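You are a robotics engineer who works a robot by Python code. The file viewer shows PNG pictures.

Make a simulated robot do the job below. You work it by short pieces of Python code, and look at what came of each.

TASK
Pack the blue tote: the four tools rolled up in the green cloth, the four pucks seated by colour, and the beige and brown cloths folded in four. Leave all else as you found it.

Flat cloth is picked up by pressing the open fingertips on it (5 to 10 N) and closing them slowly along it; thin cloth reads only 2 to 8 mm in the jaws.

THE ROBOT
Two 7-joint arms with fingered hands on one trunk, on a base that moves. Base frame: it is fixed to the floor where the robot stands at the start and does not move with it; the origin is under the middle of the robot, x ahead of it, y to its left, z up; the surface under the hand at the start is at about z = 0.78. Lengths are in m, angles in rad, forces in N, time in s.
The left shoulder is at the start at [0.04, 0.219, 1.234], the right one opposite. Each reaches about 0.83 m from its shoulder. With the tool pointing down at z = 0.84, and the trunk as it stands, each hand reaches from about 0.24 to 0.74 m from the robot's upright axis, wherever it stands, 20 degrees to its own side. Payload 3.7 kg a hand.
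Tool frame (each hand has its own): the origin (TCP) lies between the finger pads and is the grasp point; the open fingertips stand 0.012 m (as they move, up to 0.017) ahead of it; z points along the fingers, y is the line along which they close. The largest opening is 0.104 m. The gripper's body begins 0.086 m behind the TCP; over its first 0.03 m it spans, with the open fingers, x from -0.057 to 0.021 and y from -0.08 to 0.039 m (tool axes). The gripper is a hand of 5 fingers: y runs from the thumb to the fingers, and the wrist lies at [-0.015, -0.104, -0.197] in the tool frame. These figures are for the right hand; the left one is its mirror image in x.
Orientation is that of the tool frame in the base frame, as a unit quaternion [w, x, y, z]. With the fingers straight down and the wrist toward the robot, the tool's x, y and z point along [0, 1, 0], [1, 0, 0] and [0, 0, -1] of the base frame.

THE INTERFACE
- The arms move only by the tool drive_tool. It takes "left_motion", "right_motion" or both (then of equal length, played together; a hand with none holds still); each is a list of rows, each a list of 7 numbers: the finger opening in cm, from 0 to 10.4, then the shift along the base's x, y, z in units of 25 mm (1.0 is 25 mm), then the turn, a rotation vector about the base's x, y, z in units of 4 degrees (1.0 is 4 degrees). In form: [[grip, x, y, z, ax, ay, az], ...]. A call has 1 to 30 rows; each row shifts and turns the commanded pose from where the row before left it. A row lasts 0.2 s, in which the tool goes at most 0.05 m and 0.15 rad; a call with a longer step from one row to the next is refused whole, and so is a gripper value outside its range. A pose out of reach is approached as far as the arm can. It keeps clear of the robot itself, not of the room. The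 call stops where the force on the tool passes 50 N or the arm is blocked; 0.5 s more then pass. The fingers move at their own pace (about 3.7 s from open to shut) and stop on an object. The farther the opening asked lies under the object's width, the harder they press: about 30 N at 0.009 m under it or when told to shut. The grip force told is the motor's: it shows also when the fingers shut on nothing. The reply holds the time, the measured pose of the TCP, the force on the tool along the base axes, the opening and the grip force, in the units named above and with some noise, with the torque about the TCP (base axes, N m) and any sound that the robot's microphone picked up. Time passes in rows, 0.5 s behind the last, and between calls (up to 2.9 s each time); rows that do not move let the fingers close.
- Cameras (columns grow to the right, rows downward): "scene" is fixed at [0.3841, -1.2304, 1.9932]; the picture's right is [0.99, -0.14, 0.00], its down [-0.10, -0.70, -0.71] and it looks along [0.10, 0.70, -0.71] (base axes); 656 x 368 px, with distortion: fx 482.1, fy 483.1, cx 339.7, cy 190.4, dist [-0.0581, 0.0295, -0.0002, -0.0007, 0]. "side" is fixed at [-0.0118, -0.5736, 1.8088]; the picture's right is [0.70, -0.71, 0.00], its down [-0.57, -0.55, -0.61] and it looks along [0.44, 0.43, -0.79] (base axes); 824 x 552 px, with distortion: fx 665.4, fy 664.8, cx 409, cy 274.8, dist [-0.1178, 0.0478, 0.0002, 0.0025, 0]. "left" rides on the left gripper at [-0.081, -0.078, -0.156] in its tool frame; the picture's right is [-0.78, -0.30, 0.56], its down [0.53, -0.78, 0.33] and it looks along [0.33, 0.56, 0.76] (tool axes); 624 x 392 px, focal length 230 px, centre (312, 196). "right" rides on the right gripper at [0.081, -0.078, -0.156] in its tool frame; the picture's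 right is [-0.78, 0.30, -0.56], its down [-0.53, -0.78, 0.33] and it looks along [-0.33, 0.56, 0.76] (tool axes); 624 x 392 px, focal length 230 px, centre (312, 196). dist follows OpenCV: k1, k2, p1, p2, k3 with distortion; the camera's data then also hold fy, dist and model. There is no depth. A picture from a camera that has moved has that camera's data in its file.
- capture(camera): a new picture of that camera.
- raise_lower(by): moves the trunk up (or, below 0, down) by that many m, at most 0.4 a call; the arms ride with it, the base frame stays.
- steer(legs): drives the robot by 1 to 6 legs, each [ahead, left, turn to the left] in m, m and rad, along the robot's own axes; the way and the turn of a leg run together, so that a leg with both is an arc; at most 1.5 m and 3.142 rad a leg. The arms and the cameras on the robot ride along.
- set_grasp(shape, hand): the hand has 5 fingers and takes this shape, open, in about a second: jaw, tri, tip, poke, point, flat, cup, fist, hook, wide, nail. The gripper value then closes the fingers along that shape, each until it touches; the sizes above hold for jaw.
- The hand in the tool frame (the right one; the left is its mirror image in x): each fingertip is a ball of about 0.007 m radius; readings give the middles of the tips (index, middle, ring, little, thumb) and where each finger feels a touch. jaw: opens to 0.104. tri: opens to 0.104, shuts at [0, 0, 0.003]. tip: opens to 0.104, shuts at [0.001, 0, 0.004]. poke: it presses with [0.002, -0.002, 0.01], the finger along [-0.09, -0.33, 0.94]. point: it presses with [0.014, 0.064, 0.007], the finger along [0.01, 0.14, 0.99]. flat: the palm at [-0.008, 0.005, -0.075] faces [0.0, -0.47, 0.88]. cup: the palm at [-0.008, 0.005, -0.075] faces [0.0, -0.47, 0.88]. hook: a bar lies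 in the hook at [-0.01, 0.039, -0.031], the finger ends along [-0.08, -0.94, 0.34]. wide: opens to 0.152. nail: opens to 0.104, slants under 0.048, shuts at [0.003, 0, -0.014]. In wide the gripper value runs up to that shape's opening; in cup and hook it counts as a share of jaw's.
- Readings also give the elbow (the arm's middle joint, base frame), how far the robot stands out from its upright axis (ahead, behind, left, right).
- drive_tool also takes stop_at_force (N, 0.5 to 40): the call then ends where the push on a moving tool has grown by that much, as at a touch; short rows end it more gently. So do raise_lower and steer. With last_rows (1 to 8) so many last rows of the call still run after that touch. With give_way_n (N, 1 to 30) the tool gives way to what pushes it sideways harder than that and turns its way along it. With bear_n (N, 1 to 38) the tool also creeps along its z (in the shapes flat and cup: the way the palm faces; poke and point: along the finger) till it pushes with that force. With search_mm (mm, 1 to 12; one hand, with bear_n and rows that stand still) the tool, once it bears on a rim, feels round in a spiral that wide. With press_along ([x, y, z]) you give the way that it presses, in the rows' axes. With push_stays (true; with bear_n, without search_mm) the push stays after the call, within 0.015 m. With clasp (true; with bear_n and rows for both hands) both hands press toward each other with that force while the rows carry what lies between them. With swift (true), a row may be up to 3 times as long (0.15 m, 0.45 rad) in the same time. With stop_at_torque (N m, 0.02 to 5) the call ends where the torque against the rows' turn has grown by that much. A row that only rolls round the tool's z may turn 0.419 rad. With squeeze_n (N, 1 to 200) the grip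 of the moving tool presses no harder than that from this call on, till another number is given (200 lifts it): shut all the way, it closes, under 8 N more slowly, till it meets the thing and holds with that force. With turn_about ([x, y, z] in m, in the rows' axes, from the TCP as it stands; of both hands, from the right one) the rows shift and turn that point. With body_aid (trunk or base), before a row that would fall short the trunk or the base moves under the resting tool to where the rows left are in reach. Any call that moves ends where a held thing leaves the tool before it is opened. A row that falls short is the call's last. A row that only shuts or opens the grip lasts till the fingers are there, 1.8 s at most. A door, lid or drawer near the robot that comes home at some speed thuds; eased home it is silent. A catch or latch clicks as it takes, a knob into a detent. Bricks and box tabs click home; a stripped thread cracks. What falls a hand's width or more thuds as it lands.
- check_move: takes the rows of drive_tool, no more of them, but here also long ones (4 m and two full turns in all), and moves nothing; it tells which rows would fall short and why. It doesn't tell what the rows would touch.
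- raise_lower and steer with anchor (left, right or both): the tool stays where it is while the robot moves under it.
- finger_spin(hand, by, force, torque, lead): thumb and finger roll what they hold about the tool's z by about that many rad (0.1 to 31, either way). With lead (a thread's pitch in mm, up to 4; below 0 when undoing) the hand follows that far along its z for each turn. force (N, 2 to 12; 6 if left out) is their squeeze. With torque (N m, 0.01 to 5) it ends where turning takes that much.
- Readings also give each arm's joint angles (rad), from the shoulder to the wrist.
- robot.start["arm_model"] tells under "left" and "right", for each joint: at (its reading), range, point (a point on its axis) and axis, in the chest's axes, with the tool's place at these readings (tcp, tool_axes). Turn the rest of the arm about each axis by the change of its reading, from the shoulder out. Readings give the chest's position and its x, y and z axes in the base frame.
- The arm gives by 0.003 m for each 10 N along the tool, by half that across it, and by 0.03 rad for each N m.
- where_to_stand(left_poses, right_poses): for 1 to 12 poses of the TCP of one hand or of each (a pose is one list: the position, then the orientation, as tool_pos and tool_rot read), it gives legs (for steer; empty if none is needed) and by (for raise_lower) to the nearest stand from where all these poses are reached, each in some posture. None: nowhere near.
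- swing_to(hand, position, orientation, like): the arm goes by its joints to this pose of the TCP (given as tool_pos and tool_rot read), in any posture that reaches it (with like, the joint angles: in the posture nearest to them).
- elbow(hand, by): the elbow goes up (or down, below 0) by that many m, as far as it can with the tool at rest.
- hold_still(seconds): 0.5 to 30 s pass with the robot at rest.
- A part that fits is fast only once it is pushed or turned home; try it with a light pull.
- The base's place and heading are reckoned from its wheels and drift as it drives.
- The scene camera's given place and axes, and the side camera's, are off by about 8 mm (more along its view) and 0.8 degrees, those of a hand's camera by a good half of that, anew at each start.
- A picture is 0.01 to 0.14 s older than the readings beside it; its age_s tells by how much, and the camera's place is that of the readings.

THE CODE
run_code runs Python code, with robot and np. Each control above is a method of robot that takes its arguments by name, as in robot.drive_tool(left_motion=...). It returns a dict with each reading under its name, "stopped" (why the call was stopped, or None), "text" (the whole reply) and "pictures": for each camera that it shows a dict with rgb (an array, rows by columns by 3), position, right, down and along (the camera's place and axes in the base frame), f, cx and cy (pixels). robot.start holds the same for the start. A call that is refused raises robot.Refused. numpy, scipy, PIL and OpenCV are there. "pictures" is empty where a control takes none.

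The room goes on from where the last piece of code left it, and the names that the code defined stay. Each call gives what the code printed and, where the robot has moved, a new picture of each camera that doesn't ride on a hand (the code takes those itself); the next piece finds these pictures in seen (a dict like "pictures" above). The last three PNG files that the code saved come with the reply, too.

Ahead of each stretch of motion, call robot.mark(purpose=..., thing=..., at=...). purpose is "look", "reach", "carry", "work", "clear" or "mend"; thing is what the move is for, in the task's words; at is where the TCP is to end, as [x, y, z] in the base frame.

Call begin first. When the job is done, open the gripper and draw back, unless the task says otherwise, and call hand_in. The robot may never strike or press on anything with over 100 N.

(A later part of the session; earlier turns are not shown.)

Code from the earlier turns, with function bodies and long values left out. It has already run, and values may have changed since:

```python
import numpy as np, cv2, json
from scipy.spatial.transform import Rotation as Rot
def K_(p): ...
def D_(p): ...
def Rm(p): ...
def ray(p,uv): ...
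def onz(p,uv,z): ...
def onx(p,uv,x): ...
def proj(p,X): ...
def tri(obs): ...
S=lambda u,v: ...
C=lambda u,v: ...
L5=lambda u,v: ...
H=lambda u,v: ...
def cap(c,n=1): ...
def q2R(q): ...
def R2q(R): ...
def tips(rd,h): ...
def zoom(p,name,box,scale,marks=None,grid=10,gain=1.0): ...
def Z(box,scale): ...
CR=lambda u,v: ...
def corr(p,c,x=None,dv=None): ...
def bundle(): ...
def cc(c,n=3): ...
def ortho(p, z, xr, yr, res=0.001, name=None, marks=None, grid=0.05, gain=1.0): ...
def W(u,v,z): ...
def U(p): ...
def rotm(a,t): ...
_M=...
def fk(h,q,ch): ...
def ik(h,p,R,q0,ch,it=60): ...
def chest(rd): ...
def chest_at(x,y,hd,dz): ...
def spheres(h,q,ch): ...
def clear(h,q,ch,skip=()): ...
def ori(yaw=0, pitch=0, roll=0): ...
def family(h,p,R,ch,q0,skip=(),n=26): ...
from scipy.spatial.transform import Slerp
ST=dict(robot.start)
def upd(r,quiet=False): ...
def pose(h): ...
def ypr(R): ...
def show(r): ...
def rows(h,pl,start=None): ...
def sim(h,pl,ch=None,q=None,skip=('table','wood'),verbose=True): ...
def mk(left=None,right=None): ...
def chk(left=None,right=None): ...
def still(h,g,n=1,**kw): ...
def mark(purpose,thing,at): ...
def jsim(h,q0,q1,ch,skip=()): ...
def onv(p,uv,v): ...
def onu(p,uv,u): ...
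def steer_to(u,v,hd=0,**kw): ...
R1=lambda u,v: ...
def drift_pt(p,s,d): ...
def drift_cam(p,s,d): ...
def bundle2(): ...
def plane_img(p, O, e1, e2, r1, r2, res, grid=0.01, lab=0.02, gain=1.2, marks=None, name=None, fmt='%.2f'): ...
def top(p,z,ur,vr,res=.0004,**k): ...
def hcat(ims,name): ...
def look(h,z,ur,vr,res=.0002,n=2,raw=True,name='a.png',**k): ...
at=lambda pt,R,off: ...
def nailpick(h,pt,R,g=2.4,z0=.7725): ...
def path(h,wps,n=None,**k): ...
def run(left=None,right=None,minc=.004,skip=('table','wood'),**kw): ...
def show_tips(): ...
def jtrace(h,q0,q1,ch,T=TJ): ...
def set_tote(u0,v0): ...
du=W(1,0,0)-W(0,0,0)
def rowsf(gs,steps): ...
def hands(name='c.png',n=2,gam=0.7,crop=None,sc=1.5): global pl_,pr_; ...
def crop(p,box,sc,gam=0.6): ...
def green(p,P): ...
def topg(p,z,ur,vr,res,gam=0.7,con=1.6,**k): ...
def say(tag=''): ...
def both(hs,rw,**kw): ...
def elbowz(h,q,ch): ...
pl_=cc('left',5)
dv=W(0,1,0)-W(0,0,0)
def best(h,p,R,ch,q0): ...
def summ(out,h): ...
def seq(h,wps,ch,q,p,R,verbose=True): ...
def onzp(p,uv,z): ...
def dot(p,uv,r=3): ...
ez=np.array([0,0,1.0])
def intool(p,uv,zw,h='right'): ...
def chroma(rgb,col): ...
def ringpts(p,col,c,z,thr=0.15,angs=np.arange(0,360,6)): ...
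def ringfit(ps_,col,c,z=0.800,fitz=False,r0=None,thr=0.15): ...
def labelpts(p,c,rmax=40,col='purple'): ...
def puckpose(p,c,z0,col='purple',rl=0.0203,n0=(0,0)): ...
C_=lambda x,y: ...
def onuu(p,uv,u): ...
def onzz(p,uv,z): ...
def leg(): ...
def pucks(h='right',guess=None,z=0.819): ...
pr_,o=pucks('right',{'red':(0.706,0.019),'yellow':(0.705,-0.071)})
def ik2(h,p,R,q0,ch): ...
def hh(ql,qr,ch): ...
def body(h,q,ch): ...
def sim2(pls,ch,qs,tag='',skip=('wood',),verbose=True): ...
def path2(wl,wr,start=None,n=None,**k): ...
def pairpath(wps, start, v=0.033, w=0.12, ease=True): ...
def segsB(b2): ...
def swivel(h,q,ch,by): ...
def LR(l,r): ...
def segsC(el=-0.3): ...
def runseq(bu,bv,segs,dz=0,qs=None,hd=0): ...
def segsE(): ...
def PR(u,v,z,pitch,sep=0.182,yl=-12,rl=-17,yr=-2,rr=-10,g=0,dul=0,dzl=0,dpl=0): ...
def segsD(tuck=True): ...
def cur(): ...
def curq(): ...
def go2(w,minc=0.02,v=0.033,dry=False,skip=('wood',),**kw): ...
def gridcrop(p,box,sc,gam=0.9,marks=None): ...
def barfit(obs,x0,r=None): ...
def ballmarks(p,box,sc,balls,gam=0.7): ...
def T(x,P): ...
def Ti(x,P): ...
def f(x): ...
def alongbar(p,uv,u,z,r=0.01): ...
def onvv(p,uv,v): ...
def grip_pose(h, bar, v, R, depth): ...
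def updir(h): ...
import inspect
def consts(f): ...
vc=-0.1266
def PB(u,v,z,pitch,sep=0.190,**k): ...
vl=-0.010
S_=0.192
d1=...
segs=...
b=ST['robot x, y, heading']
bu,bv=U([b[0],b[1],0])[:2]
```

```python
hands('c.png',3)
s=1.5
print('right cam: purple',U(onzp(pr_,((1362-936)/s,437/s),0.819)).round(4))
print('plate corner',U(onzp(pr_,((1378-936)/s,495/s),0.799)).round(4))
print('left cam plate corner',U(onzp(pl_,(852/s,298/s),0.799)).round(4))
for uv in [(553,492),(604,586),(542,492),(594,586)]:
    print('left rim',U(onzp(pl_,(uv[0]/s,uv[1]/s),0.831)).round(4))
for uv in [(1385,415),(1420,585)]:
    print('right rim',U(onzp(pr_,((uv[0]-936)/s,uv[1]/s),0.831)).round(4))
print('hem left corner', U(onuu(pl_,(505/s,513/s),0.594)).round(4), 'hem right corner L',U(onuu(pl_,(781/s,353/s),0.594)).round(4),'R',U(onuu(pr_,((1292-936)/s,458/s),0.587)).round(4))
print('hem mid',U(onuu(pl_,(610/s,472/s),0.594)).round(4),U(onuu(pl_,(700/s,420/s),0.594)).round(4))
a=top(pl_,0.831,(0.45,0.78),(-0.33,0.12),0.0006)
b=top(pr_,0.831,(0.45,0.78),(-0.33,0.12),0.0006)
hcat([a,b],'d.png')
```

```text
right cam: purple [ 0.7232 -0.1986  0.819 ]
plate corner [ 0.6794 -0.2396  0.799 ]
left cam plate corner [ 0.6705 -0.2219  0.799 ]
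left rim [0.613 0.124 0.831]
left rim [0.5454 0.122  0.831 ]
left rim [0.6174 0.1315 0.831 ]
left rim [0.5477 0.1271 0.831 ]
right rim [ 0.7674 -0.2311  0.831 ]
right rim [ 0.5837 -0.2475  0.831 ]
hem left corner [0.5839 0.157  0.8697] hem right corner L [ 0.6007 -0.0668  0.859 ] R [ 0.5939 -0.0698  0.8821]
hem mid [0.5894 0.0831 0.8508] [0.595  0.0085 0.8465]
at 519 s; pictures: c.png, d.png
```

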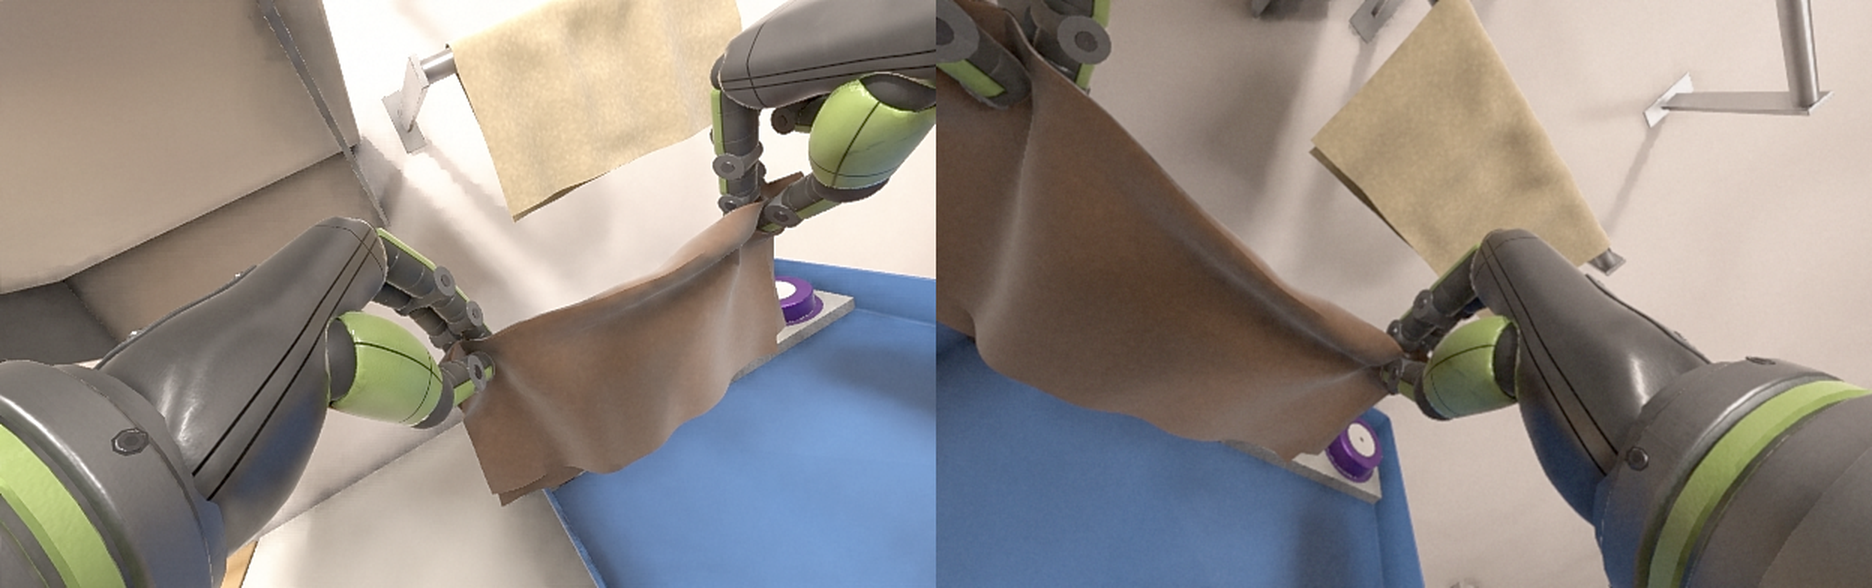

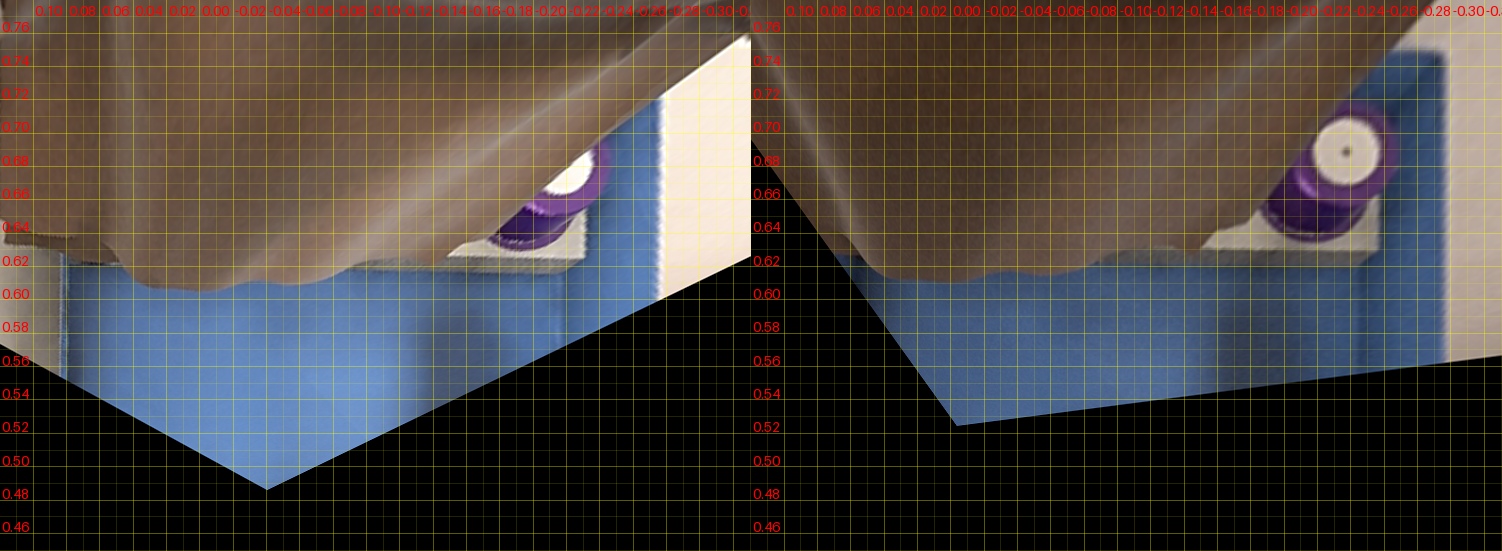

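```python
f=lambda x:np.round(x,4)
print('right cam: purple',f(onzp(pr_,((1362-936)/s,437/s),0.819)))
print('plate corner',f(onzp(pr_,((1378-936)/s,495/s),0.799)))
print('left cam plate corner',f(onzp(pl_,(852/s,298/s),0.799)))
for uv in [(553,492),(604,586),(546,492),(598,586)]:
    print('left rim',f(onzp(pl_,(uv[0]/s,uv[1]/s),0.831)))
print('hem left corner', f(onuu(pl_,(502/s,504/s),0.594)), 'hem right corner L',f(onuu(pl_,(777/s,350/s),0.594)),'R',f(onuu(pr_,((1292-936)/s,460/s),0.587)))
print('hem mid',f(onuu(pl_,(610/s,472/s),0.594)),f(onuu(pl_,(700/s,420/s),0.594)))
print('top right corner',f(onuu(pl_,(800/s,172/s),0.594)))
print(tri([(pl_,(777/s,350/s)),(pr_,((1292-936)/s,460/s))]))
print(tips(ST,'left').round(4),tips(ST,'right').round(4))
a=plane_img(pl_,W(0.594,0,0),-dv,-ez,(-0.15,0.17),(-1.02,-0.82),0.0004)
hcat([a],'d.png')
```

```text
right cam: purple [ 0.7063 -0.2523  0.819 ]
plate corner [ 0.6595 -0.2898  0.799 ]
left cam plate corner [ 0.652  -0.2716  0.799 ]
left rim [0.6206 0.0776 0.831 ]
left rim [0.553  0.0808 0.831 ]
left rim [0.6237 0.0822 0.831 ]
left rim [0.5546 0.0837 0.831 ]
hem left corner [0.594  0.1115 0.8773] hem right corner L [ 0.594  -0.1089  0.8635] R [ 0.587  -0.1153  0.8805]
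hem mid [0.594  0.0387 0.8508] [ 0.594  -0.0361  0.8465]
top right corner [ 0.594  -0.1479  0.9775]
(array([ 0.6251, -0.2059,  0.8161]), [0.0041, 0.0041])
[[0.5958 0.0312 0.9841]
 [0.6024 0.0442 0.9773]
 [0.5727 0.0915 1.0226]
 [0.5733 0.1045 1.0223]
 [0.5892 0.0398 0.9756]] [[ 0.5787 -0.1433  0.98  ]
 [ 0.5781 -0.1611  0.9821]
 [ 0.5273 -0.1587  1.0362]
 [ 0.5212 -0.1686  1.0397]
 [ 0.5693 -0.1521  0.9756]]
at 519 s; pictures: d.png
```

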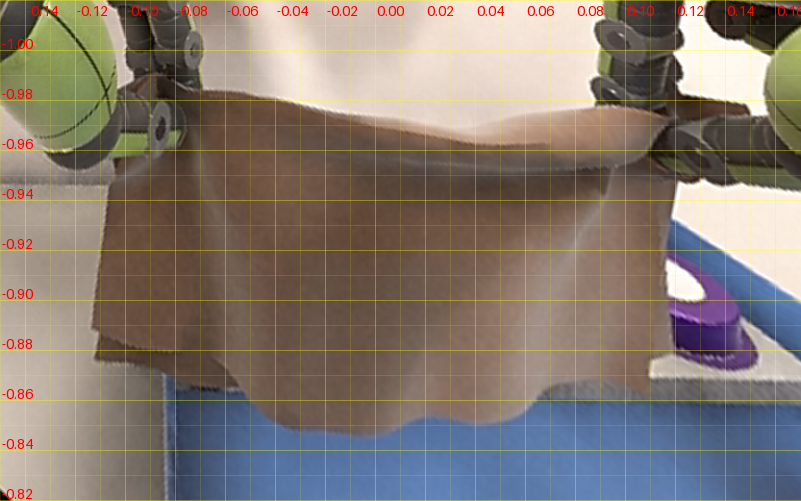

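```python
lay1=[PB(0.635,-0.012,0.968,38,0.192,dzl=0.008),PB(0.660,-0.014,0.938,38,0.191,dzl=0.02),PB(0.651,-0.012,0.914,38,0.190,dzl=0.028),PB(0.620,-0.009,0.895,37,0.189,dzl=0.033)]
lay2=[PB(0.580,-0.005,0.865,35,0.188,dzl=0.037),PB(0.540,-0.002,0.833,33,0.187,dzl=0.04),PB(0.522,-0.002,0.823,32,0.187,dzl=0.04)]
b=ST['robot x, y, heading']; bu,bv=U([b[0],b[1],0])[:2]
runseq(bu,bv,[('lay1',lay1),('lay2',lay2)])
go2(lay1,dry=True,v=0.015)
```

```text
BASE -0.01076318026928682 0.1364771554161752 0 0
lay1 7 hh (0.034, 'cam', 'cam', 0)
     l (0.02, 'shelf', 'wrist', 0) err 0.000 body 0.142 lim 0.54 elb [0.27 0.42 1.06] [ 0.95  0.2  -1.35  1.25 -0.29 -0.5   1.6 ]
     r (0.016, 'beige', 'knuckle', 3) err 0.000 body 0.063 lim 0.55 elb [ 0.13 -0.12  0.93] [ 0.21  0.15 -0.07  1.63 -0.4  -0.63  0.42]
lay2 5 hh (0.046, 'cam', 'cam', 0)
     l (0.077, 'shelf', 'wrist', 0) err 0.000 body 0.123 lim 0.62 elb [0.22 0.45 1.01] [ 0.76  0.32 -1.39  1.52 -0.38 -0.67  1.61]
     r (0.036, 'toteN', 'hand', 4) err 0.000 body 0.061 lim 0.53 elb [ 0.04 -0.14  0.92] [-0.08  0.19 -0.13  1.79 -0.54 -0.62  0.61]
sim 13 hh (0.034, 'cam', 'cam', 0)
     l (0.021, 'shelf', 'wrist', 1) err 0.000 body 0.142 lim 0.54 elb [0.27 0.42 1.05] [ 0.95  0.2  -1.36  1.26 -0.29 -0.51  1.6 ]
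     r (0.016, 'beige', 'knuckle', 6) err 0.000 body 0.065 lim 0.55 elb [ 0.13 -0.12  0.93] [ 0.21  0.15 -0.07  1.64 -0.4  -0.63  0.42]
 check: ['every row is in reach']
at 519 s; pictures: scene, side
```

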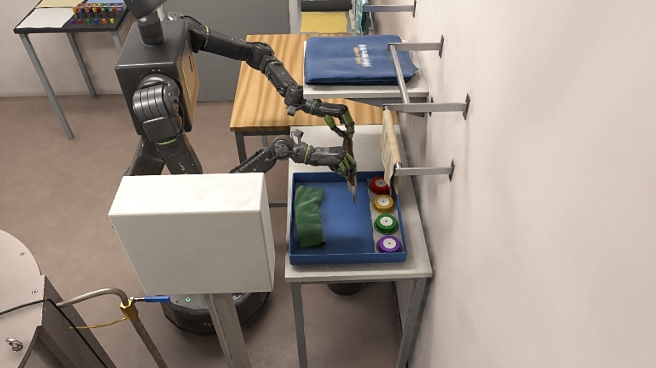

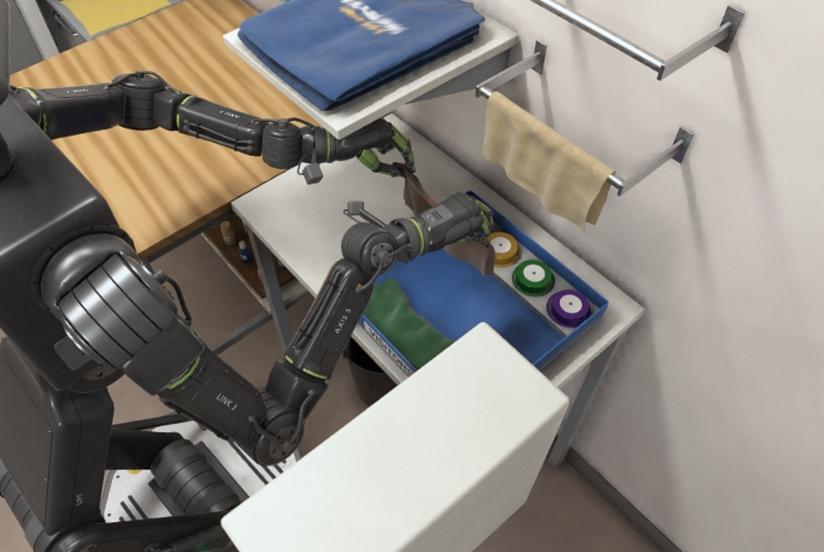

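```python
mark('carry','brown cloth',W(0.522,-0.002,0.84))
go2(lay1,v=0.011,minc=0.012)
hands('c.png',2)
p=cc('side',2); q=cc('scene',2)
hcat([crop(p,(330,130,620,380),3.2),crop(q,(280,120,420,270),5.3)],'d.png')
```

```text
sim 18 hh (0.034, 'cam', 'cam', 0)
     l (0.021, 'shelf', 'wrist', 2) err 0.000 body 0.142 lim 0.54 elb [0.27 0.42 1.05] [ 0.95  0.2  -1.36  1.26 -0.29 -0.51  1.6 ]
     r (0.016, 'beige', 'knuckle', 9) err 0.000 body 0.065 lim 0.55 elb [ 0.13 -0.12  0.93] [ 0.21  0.15 -0.07  1.64 -0.4  -0.63  0.42]
 check: ['every row is in reach']
t 523.2 stopped: None | base [-0.0006, 0.1369, -0.004] chest z 1.2324
  left uvz [0.6258 0.0857 0.9262] ypr [-12.   36.9 -16.9] F [-0.4, -0.4, -0.3] w 0.0 gf 15.7 elb [0.27 0.43 1.05] q [ 0.96  0.21 -1.35  1.28 -0.27 -0.52  1.58] (0.069, 'shelf', 'wrist')
  right uvz [ 0.6199 -0.1031  0.8952] ypr [-2.1 36.8 -9.9] F [0.1, 0.2, -0.1] w 0.0 gf 15.0 elb [ 0.14 -0.14  0.93] q [ 0.21  0.22 -0.14  1.66 -0.42 -0.68  0.53] (0.071, 'beige', 'knuckle')
   {"left joints allow a turn about the tool's z of": [1.745, -1.571], "right joints allow a turn about the tool's z of": [0.349, -4.712], 'stops so far': '1, the hardest at 52 N'}
at 524 s; pictures: scene, side, c.png, d.png
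```

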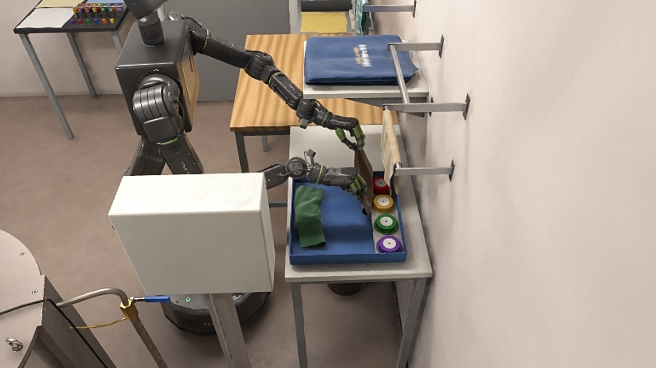

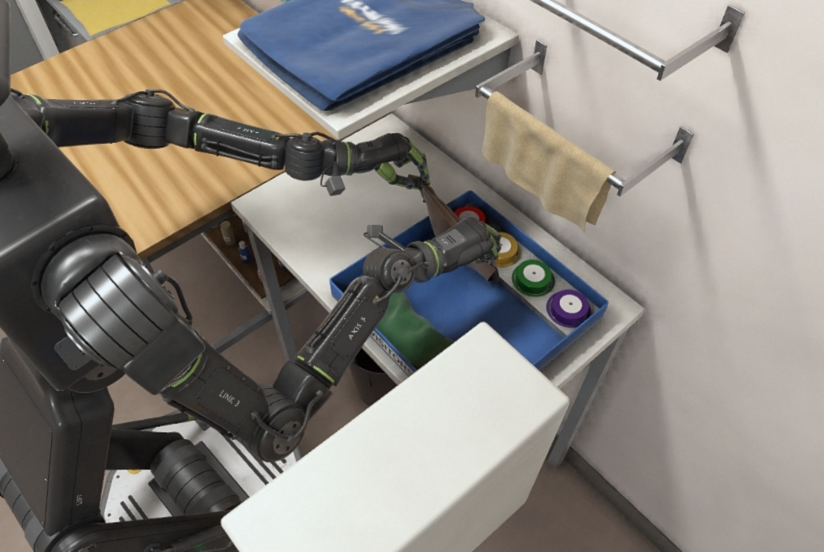

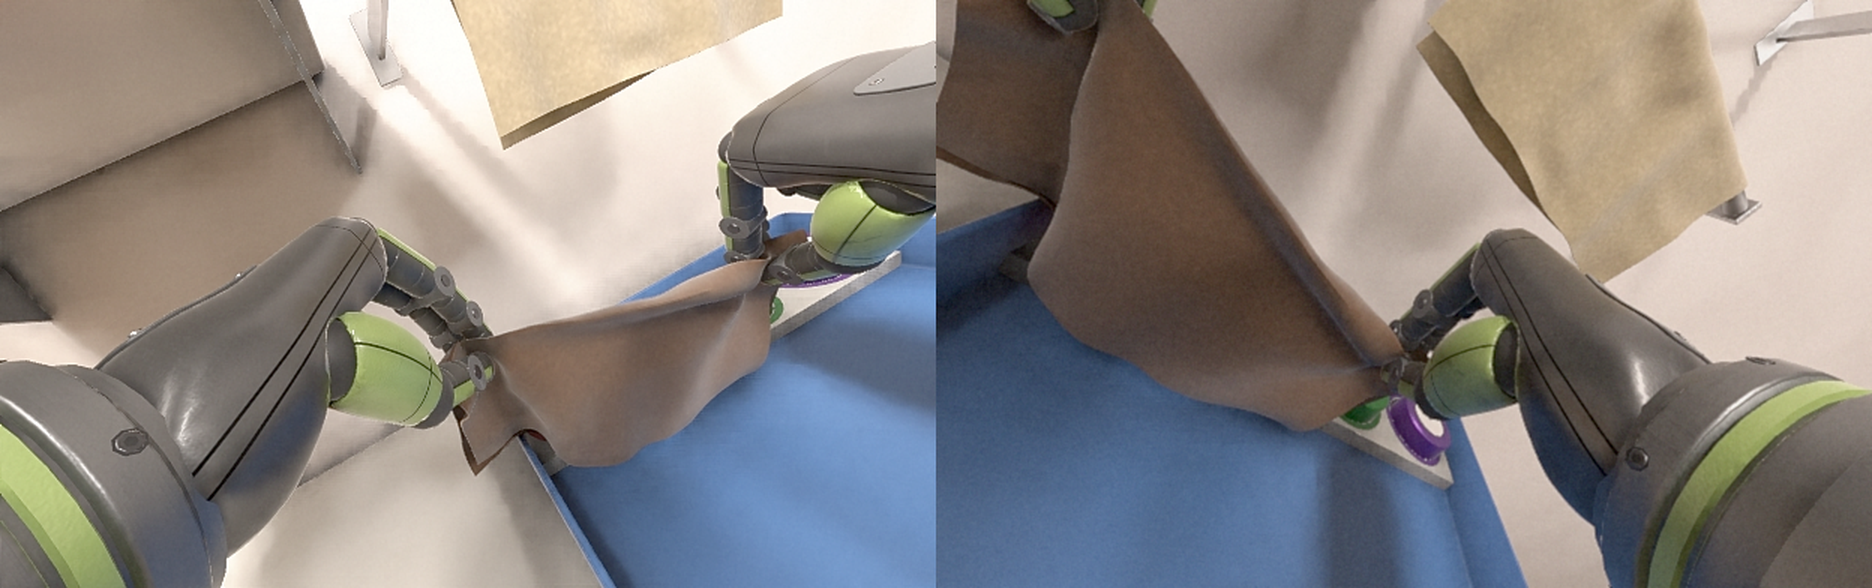

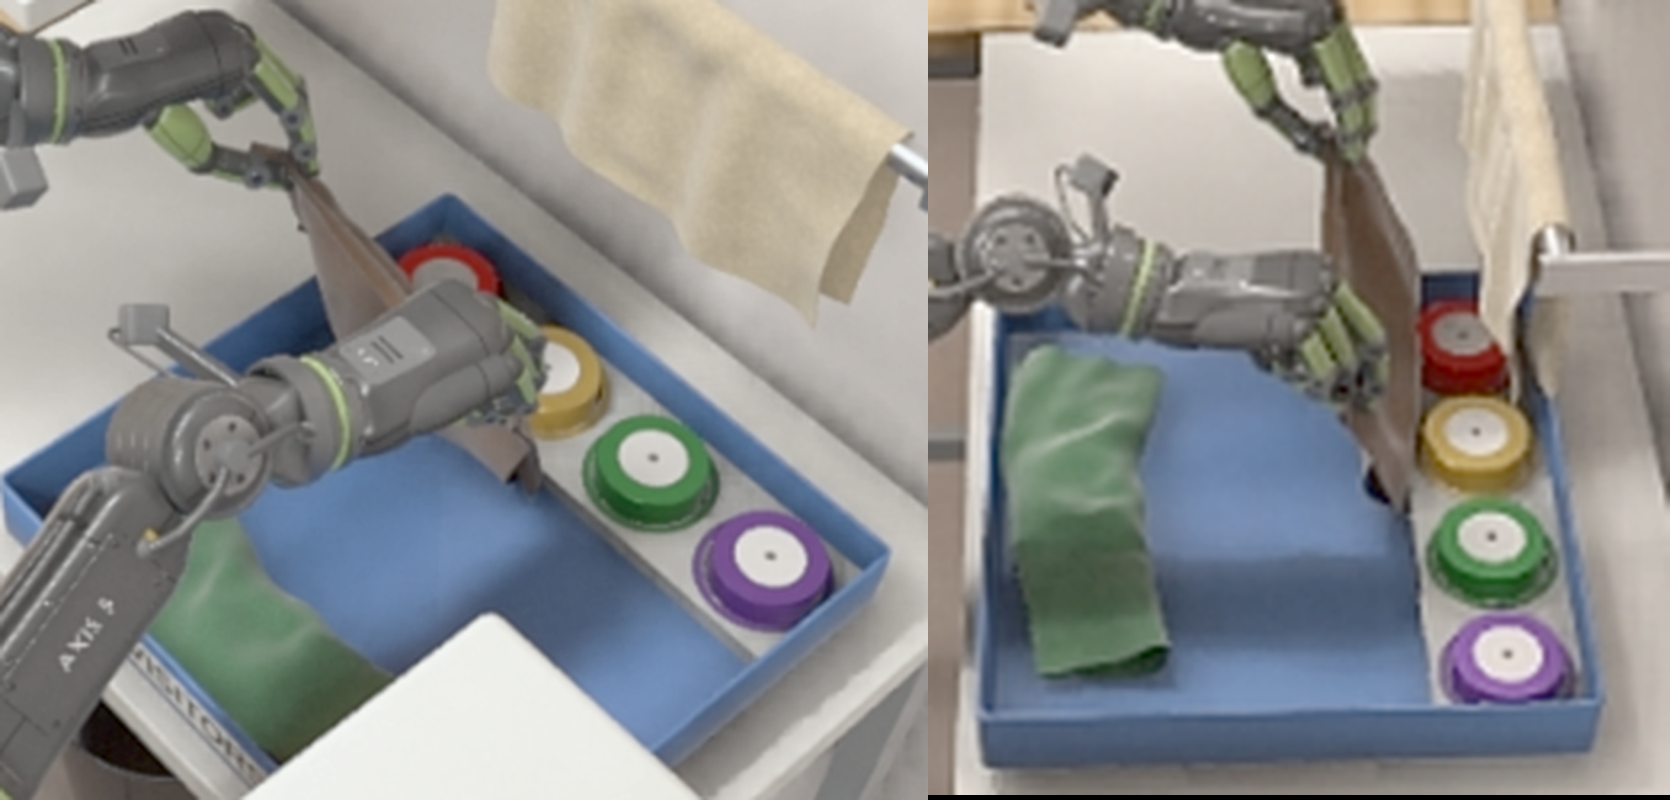

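```python
lay2=[PB(0.585,-0.006,0.876,36,0.189,dzl=0.035),PB(0.545,-0.003,0.843,34,0.188,dzl=0.038),PB(0.522,-0.002,0.824,32,0.187,dzl=0.039)]
go2(lay2,v=0.012,minc=0.012)
say()
hands('c.png',2)
p=cc('side',2); q=cc('scene',2)
hcat([crop(p,(300,130,620,380),3.2),crop(q,(280,120,420,270),5.3)],'d.png')
```

```text
sim 13 hh (0.045, 'cam', 'cam', 0)
     l (0.071, 'shelf', 'wrist', 0) err 0.000 body 0.122 lim 0.61 elb [0.22 0.45 1.01] [ 0.76  0.31 -1.39  1.53 -0.38 -0.68  1.6 ]
     r (0.037, 'toteN', 'hand', 12) err 0.000 body 0.071 lim 0.59 elb [ 0.05 -0.14  0.92] [-0.08  0.2  -0.14  1.8  -0.54 -0.64  0.62]
 check: ['every row is in reach']
t 526.5 stopped: None | base [-0.0006, 0.1369, -0.004] chest z 1.2322
  left uvz [0.528  0.0919 0.8613] ypr [-12.   32.3 -17.1] F [0.2, -0.1, 0.2] w 0.0 gf 15.2 elb [0.22 0.46 1.01] q [ 0.75  0.32 -1.38  1.54 -0.39 -0.67  1.61] (0.087, 'toteL', 'knuckle')
  right uvz [ 0.5218 -0.0959  0.8241] ypr [-2.2 32.  -9.7] F [0.3, 0.2, -0.2] w 0.0 gf 15.4 elb [ 0.05 -0.15  0.92] q [-0.08  0.22 -0.16  1.81 -0.55 -0.65  0.66] (0.038, 'toteN', 'hand')
   {"left joints allow a turn about the tool's z of": [5.585, -1.396], "right joints allow a turn about the tool's z of": [0.349, -5.061], 'stops so far': '1, the hardest at 52 N'}
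 left w 0.0 gf 15.2 [[-0.0086, 0.0034, 0.0026], [0.0071, 0.0013, 0.0051], [-0.0021, -0.0088, 0.002]]
 right w 0.0 gf 15.4 [[0.008, 0.0, 0.0028], [-0.0096, 0.0024, 0.0052], [-0.0019, -0.0093, 0.0029]]
at 527 s; pictures: scene, side, c.png, d.png
```

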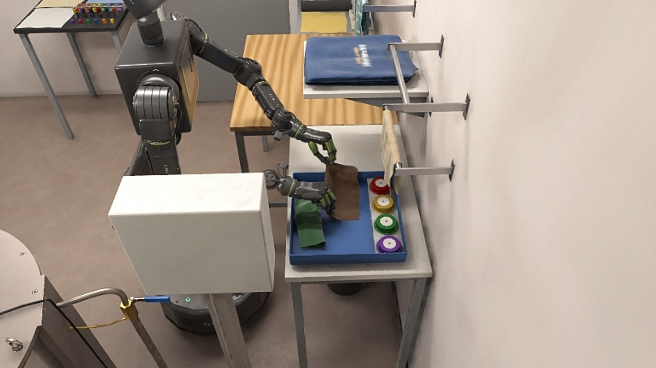

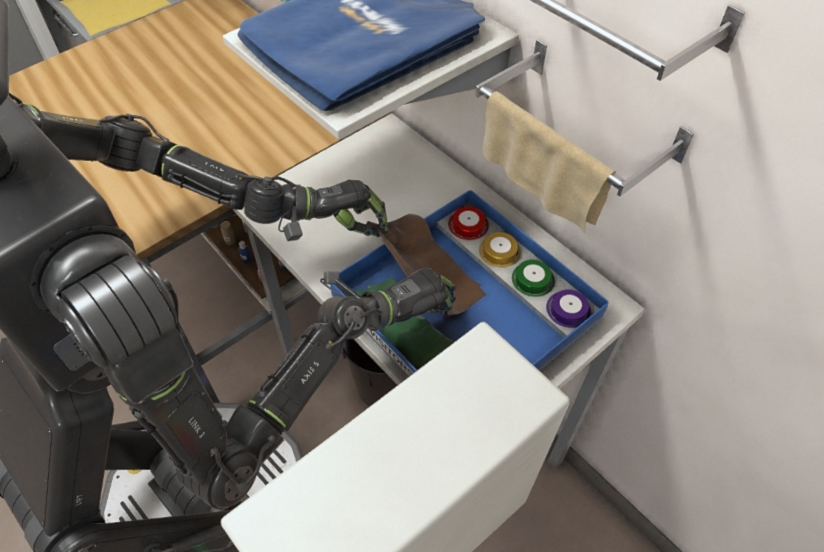

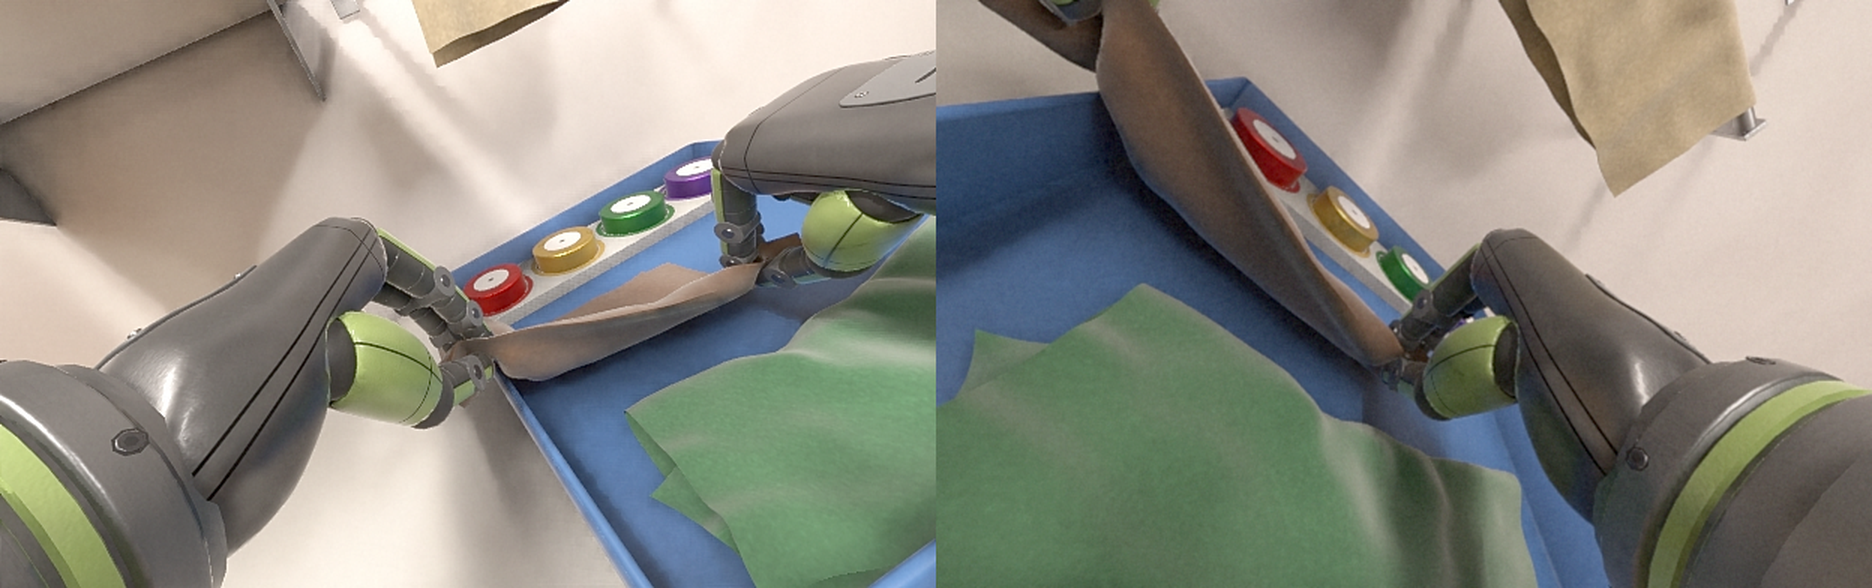

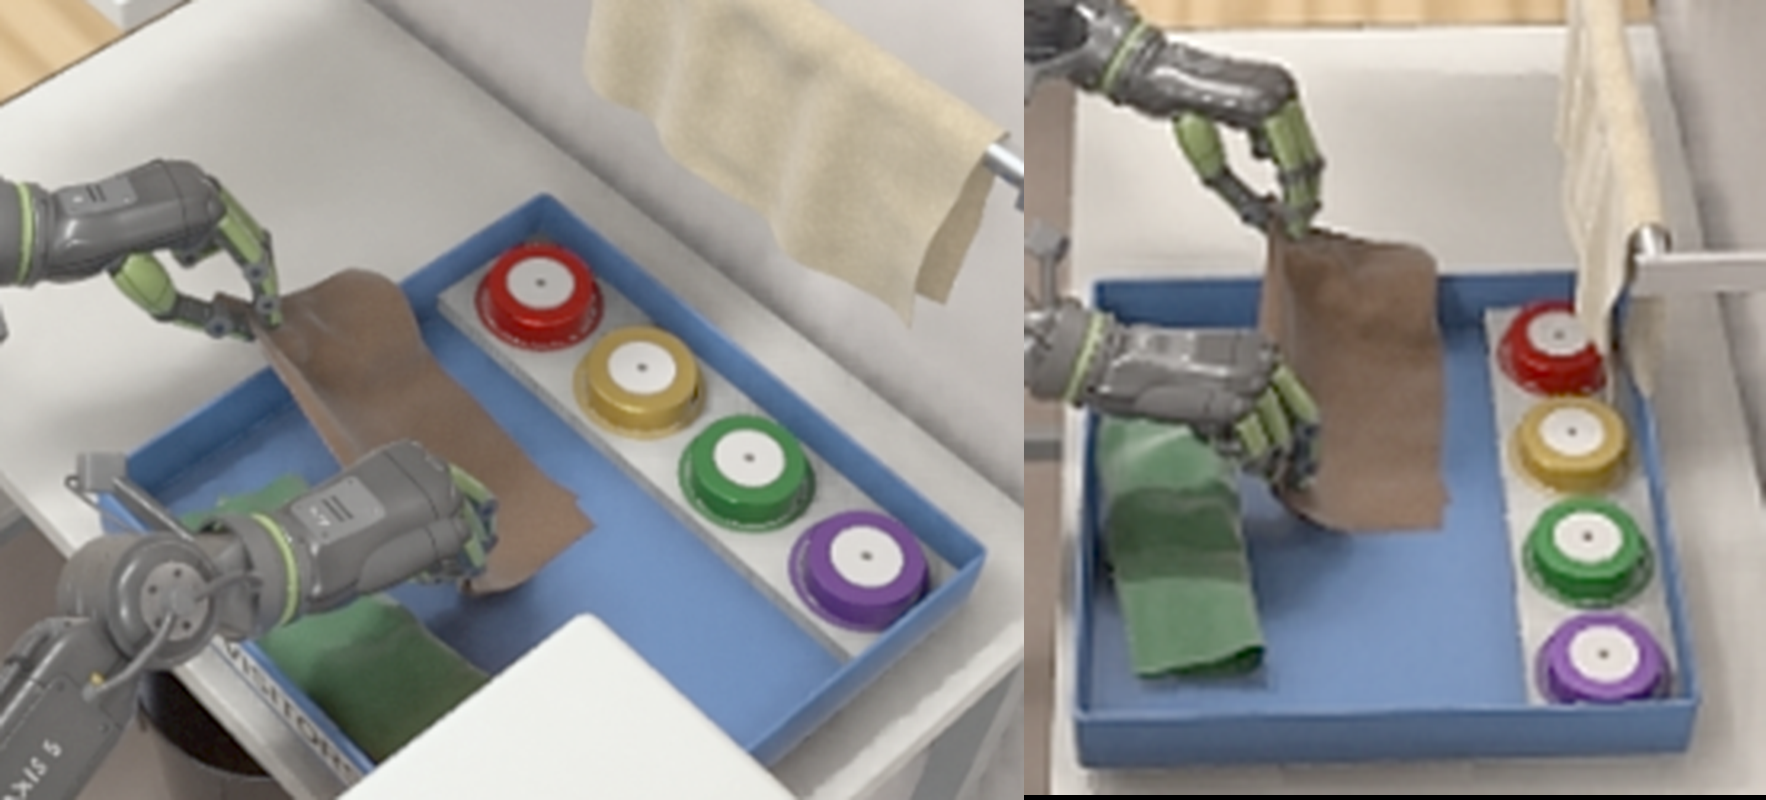

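```python
p=cc('side',5); q=cc('scene',5)
a=top(p,0.788,(0.45,0.76),(-0.20,0.16),0.0005)
b=top(q,0.788,(0.45,0.76),(-0.20,0.16),0.0005)
hcat([a,b],'d.png')
hands('c.png',3,crop=(250,100,560,290),sc=3)
```

```text
Traceback (most recent call last):
  File "code230", line 5, in <module>
    hands('c.png',3,crop=(250,100,560,290),sc=3)
    ~~~~~^^^^^^^^^^^^^^^^^^^^^^^^^^^^^^^^^^^^^^^
  File "code75", line 16, in hands
    Image.fromarray(im).resize((int(im.shape[1]*sc),int(im.shape[0]*sc)),Image.LANCZOS).save(name)
    ~~~~~~~~~~~~~~~~~~~~~~~~~~~~~~~~~~~~~~~~~~~~~~~~~~~~~~~~~~~~~~~~~~~~~~~~~~~~~~~~~~~~~~~~^^^^^^
ValueError: cannot write empty image
at 527 s; pictures: d.png
```

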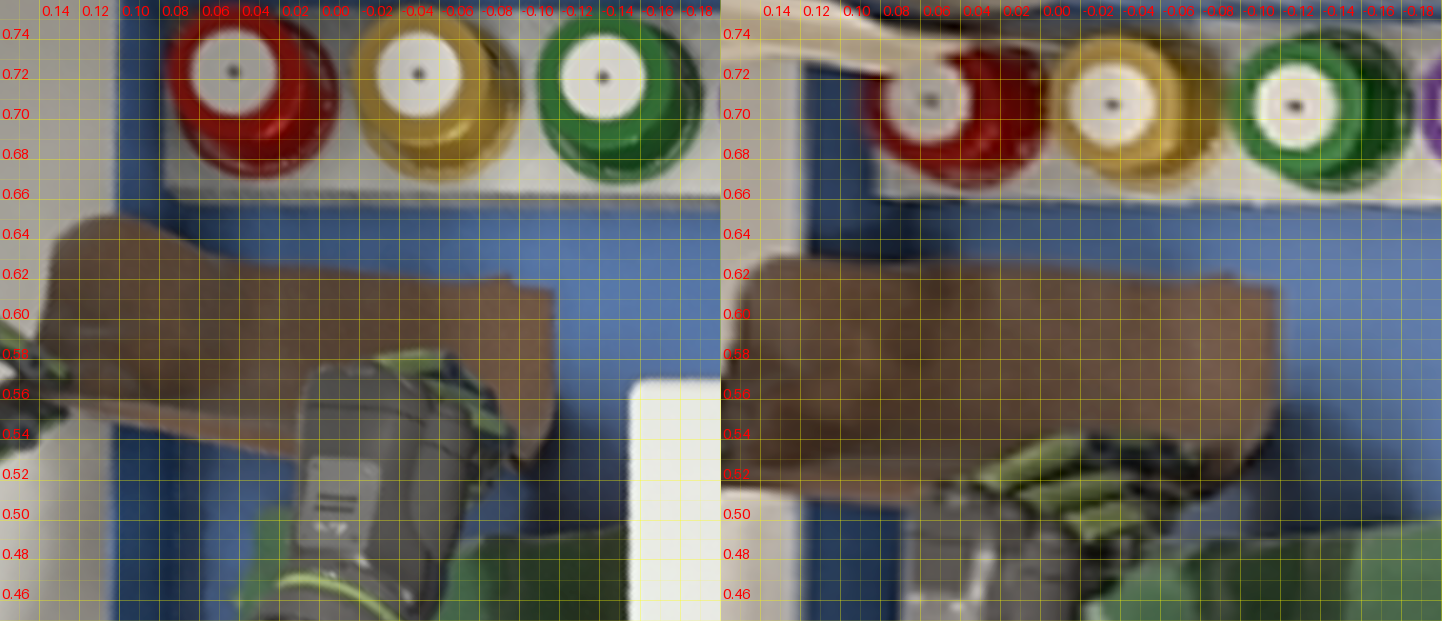

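```python
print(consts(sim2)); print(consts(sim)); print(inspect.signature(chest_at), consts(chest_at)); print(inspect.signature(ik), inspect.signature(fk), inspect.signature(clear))
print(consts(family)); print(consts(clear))
print(ST['trunk travel left (down, up)'], ST['stands out'])
print(ori(-90,50,0).round(2), du, dv)
print(ST['arm_model']['left'] if 'left' in ST['arm_model'] else '')
```

```text
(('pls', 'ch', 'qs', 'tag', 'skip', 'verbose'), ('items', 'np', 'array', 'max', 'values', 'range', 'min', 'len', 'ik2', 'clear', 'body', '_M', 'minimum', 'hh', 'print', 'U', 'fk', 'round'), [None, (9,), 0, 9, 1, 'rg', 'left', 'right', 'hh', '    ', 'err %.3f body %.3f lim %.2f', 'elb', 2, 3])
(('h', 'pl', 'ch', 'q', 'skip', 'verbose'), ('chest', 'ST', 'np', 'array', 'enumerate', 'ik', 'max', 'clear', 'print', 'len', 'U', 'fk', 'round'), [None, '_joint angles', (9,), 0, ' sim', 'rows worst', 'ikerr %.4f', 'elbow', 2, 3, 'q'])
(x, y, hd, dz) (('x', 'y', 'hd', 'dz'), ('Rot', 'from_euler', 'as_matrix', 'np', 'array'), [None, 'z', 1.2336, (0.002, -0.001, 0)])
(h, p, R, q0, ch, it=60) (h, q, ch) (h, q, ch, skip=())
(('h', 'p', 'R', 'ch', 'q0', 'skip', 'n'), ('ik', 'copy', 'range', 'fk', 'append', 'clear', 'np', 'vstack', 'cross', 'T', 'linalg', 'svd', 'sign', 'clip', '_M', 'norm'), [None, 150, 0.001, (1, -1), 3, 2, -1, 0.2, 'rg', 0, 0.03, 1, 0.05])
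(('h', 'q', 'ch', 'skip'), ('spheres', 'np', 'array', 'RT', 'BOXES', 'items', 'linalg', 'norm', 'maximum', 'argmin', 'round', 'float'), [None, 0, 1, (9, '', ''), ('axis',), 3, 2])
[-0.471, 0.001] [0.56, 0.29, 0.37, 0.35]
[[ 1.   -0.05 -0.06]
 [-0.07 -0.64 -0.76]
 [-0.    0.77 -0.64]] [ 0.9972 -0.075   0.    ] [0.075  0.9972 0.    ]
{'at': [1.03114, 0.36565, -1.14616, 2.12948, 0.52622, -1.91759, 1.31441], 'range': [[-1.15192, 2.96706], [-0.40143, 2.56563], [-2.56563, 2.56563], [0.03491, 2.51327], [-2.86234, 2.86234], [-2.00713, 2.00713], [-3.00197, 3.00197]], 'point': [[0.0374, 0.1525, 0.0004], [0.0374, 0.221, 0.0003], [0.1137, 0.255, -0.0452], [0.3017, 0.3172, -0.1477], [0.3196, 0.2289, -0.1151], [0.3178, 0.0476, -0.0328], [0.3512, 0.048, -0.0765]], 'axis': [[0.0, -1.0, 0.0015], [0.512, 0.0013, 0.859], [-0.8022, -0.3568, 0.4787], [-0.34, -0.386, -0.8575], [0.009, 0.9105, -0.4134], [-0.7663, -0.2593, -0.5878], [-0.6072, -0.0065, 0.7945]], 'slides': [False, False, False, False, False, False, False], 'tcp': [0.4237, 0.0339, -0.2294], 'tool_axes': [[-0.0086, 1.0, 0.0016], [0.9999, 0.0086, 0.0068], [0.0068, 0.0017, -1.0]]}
at 527 s; pictures: none, as the robot has not moved
```

```python
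def LP(u,v,z,p,yaw=-90,roll=0,g=0): return (W(u,v,z),ori(yaw,p,roll),g)
SL=[(0.566,0.099,0.845,50),(0.57,0.06,0.90,52),(0.575,-0.03,0.965,62),(0.58,-0.13,1.03,68),(0.583,-0.20,0.975,62),(0.583,-0.255,0.905,55),(0.583,-0.22,0.86,45),(0.583,-0.155,0.812,40)]
q0=np.array(ST['left_joint angles'])
def trial(bu,bv,dz,hd=0,wps=SL,verbose=False):
    b=W(bu,bv,0); ch=chest_at(b[0],b[1],np.radians(hd)-0.004,dz)
    q=q0.copy(); p0,R0_=fk('left',q,ch)[:2]
    pts=[(p0,R0_)]+[LP(0.53,0.14,0.89,40,-50,-8)[:2]]+[LP(*w)[:2] for w in wps]
    worst=(9,);err=0;lim=9;bd=9;out=[]
    for i in range(len(pts)-1):
        sl=Slerp([0,1],Rot.from_matrix(np.array([pts[i][1],pts[i+1][1]])))
        for t in np.linspace(0,1,6)[1:]:
            p=pts[i][0]*(1-t)+pts[i+1][0]*t
            r=ik2('left',p,sl(t).as_matrix(),q,ch)
            q=r[0]; 
            if i>=1:
                e=np.linalg.norm(fk('left',q,ch)[0]-p); err=max(err,e)
                c=clear('left',q,ch,skip=('wood','toteL','table'))
                if c[0]<worst[0]: worst=c+(i,)
                rg=_M['left']['rg']; lim=min(lim,np.minimum(q-rg[:,0],rg[:,1]-q).min())
        out.append((U(fk('left',q,ch)[2][3]).round(2),q.round(2)))
    if verbose:
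        for o in out: print('   ',o)
    return round(err,3),worst,round(lim,2)
for bu in (0.08,0.13,0.17):
  for bv in (0.06,0.13):
    for dz in (0,-0.1,-0.2):
        print(bu,bv,dz,trial(bu,bv,dz))
```

```text
0.08 0.06 0 (np.float64(0.056), (0.013, 'shelf', 'elbow', 5), np.float64(0.16))
0.08 0.06 -0.1 (np.float64(0.022), (0.034, 'beige', 'hand', 5), np.float64(0.11))
0.08 0.06 -0.2 (np.float64(0.0), (0.034, 'beige', 'hand', 5), np.float64(0.05))
0.08 0.13 0 (np.float64(0.104), (0.002, 'shelf', 'elbow', 4), np.float64(0.15))
0.08 0.13 -0.1 (np.float64(0.071), (0.035, 'brk1', 'wrist', 4), np.float64(0.09))
0.08 0.13 -0.2 (np.float64(0.045), (0.034, 'beige', 'hand', 5), np.float64(0.03))
0.13 0.06 0 (np.float64(0.038), (0.017, 'shelf', 'upper', 6), np.float64(0.19))
0.13 0.06 -0.1 (np.float64(0.008), (0.034, 'beige', 'hand', 5), np.float64(0.15))
0.13 0.06 -0.2 (np.float64(0.0), (0.034, 'beige', 'hand', 5), np.float64(0.2))
0.13 0.13 0 (np.float64(0.088), (0.004, 'shelf', 'upper', 5), np.float64(0.17))
0.13 0.13 -0.1 (np.float64(0.055), (0.034, 'beige', 'hand', 5), np.float64(0.11))
0.13 0.13 -0.2 (np.float64(0.023), (0.034, 'beige', 'hand', 5), np.float64(0.03))
0.17 0.06 0 (np.float64(0.026), (0.011, 'shelf', 'upper', 6), np.float64(0.21))
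0.17 0.06 -0.1 (np.float64(0.0), (0.034, 'beige', 'hand', 5), np.float64(0.21))
0.17 0.06 -0.2 (np.float64(0.0), (0.034, 'beige', 'hand', 5), np.float64(0.19))
0.17 0.13 0 (np.float64(0.08), (-0.002, 'shelf', 'upper', 5), np.float64(0.19))
0.17 0.13 -0.1 (np.float64(0.044), (0.034, 'beige', 'hand', 5), np.float64(0.13))
0.17 0.13 -0.2 (np.float64(0.009), (0.034, 'beige', 'hand', 5), np.float64(0.06))
at 527 s; pictures: none, as the robot has not moved
```

```python
for bu in (0.04,0.07,0.10):
  for bv in (0.02,0.045):
    for dz in (-0.12,-0.18,-0.24):
        print(bu,bv,dz,trial(bu,bv,dz))
trial(0.08,0.04,-0.18,verbose=True)
```

```text
0.04 0.02 -0.12 (np.float64(0.018), (0.034, 'beige', 'hand', 5), np.float64(0.09))
0.04 0.02 -0.18 (np.float64(0.005), (0.034, 'beige', 'hand', 5), np.float64(0.05))
0.04 0.02 -0.24 (np.float64(0.0), (0.034, 'beige', 'hand', 5), np.float64(0.05))
0.04 0.045 -0.12 (np.float64(0.029), (0.034, 'beige', 'hand', 5), np.float64(0.08))
0.04 0.045 -0.18 (np.float64(0.017), (0.034, 'beige', 'hand', 5), np.float64(0.04))
0.04 0.045 -0.24 (np.float64(0.009), (0.034, 'beige', 'hand', 5), np.float64(0.03))
0.07 0.02 -0.12 (np.float64(0.003), (0.034, 'beige', 'hand', 5), np.float64(0.11))
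0.07 0.02 -0.18 (np.float64(0.0), (0.034, 'beige', 'hand', 5), np.float64(0.18))
0.07 0.02 -0.24 (np.float64(0.0), (0.034, 'beige', 'hand', 5), np.float64(0.2))
0.07 0.045 -0.12 (np.float64(0.014), (0.034, 'beige', 'hand', 5), np.float64(0.1))
0.07 0.045 -0.18 (np.float64(0.0), (0.034, 'beige', 'hand', 5), np.float64(0.06))
0.07 0.045 -0.24 (np.float64(0.0), (0.034, 'beige', 'hand', 5), np.float64(0.1))
0.1 0.02 -0.12 (np.float64(0.0), (0.034, 'beige', 'hand', 5), np.float64(0.22))
0.1 0.02 -0.18 (np.float64(0.0), (0.034, 'beige', 'hand', 5), np.float64(0.27))
0.1 0.02 -0.24 (np.float64(0.0), (0.034, 'beige', 'hand', 5), np.float64(0.27))
0.1 0.045 -0.12 (np.float64(0.002), (0.034, 'beige', 'hand', 5), np.float64(0.14))
0.1 0.045 -0.18 (np.float64(0.0), (0.034, 'beige', 'hand', 5), np.float64(0.18))
0.1 0.045 -0.24 (np.float64(0.0), (0.034, 'beige', 'hand', 5), np.float64(0.19))
    (array([0.25, 0.54, 1.04]), array([ 1.52,  1.08, -1.81,  2.08,  0.15,  0.03,  1.36]))
    (array([0.34, 0.46, 0.99]), array([ 1.33,  0.67, -1.73,  1.32,  0.06,  0.98,  1.2 ]))
    (array([0.36, 0.45, 1.01]), array([ 1.41,  0.62, -1.7 ,  1.39,  0.09,  0.88,  1.28]))
    (array([0.38, 0.4 , 1.  ]), array([ 1.38,  0.44, -1.57,  1.36,  0.2 ,  0.76,  1.24]))
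    (array([0.41, 0.32, 1.01]), array([ 1.41,  0.18, -1.47,  1.23,  0.26,  0.65,  1.23]))
    (array([0.42, 0.25, 1.  ]), array([ 1.4 , -0.04, -1.56,  1.  ,  0.21,  0.64,  1.23]))
    (array([0.4 , 0.18, 0.99]), array([ 1.35, -0.27, -1.66,  0.68,  0.17,  0.7 ,  1.24]))
    (array([0.41, 0.21, 1.  ]), array([ 1.4 , -0.18, -1.79,  0.8 ,  0.12,  0.64,  1.34]))
    (array([0.42, 0.26, 0.99]), array([ 1.39, -0.01, -1.86,  0.96,  0.08,  0.63,  1.31]))
at 527 s; pictures: none, as the robot has not moved
```

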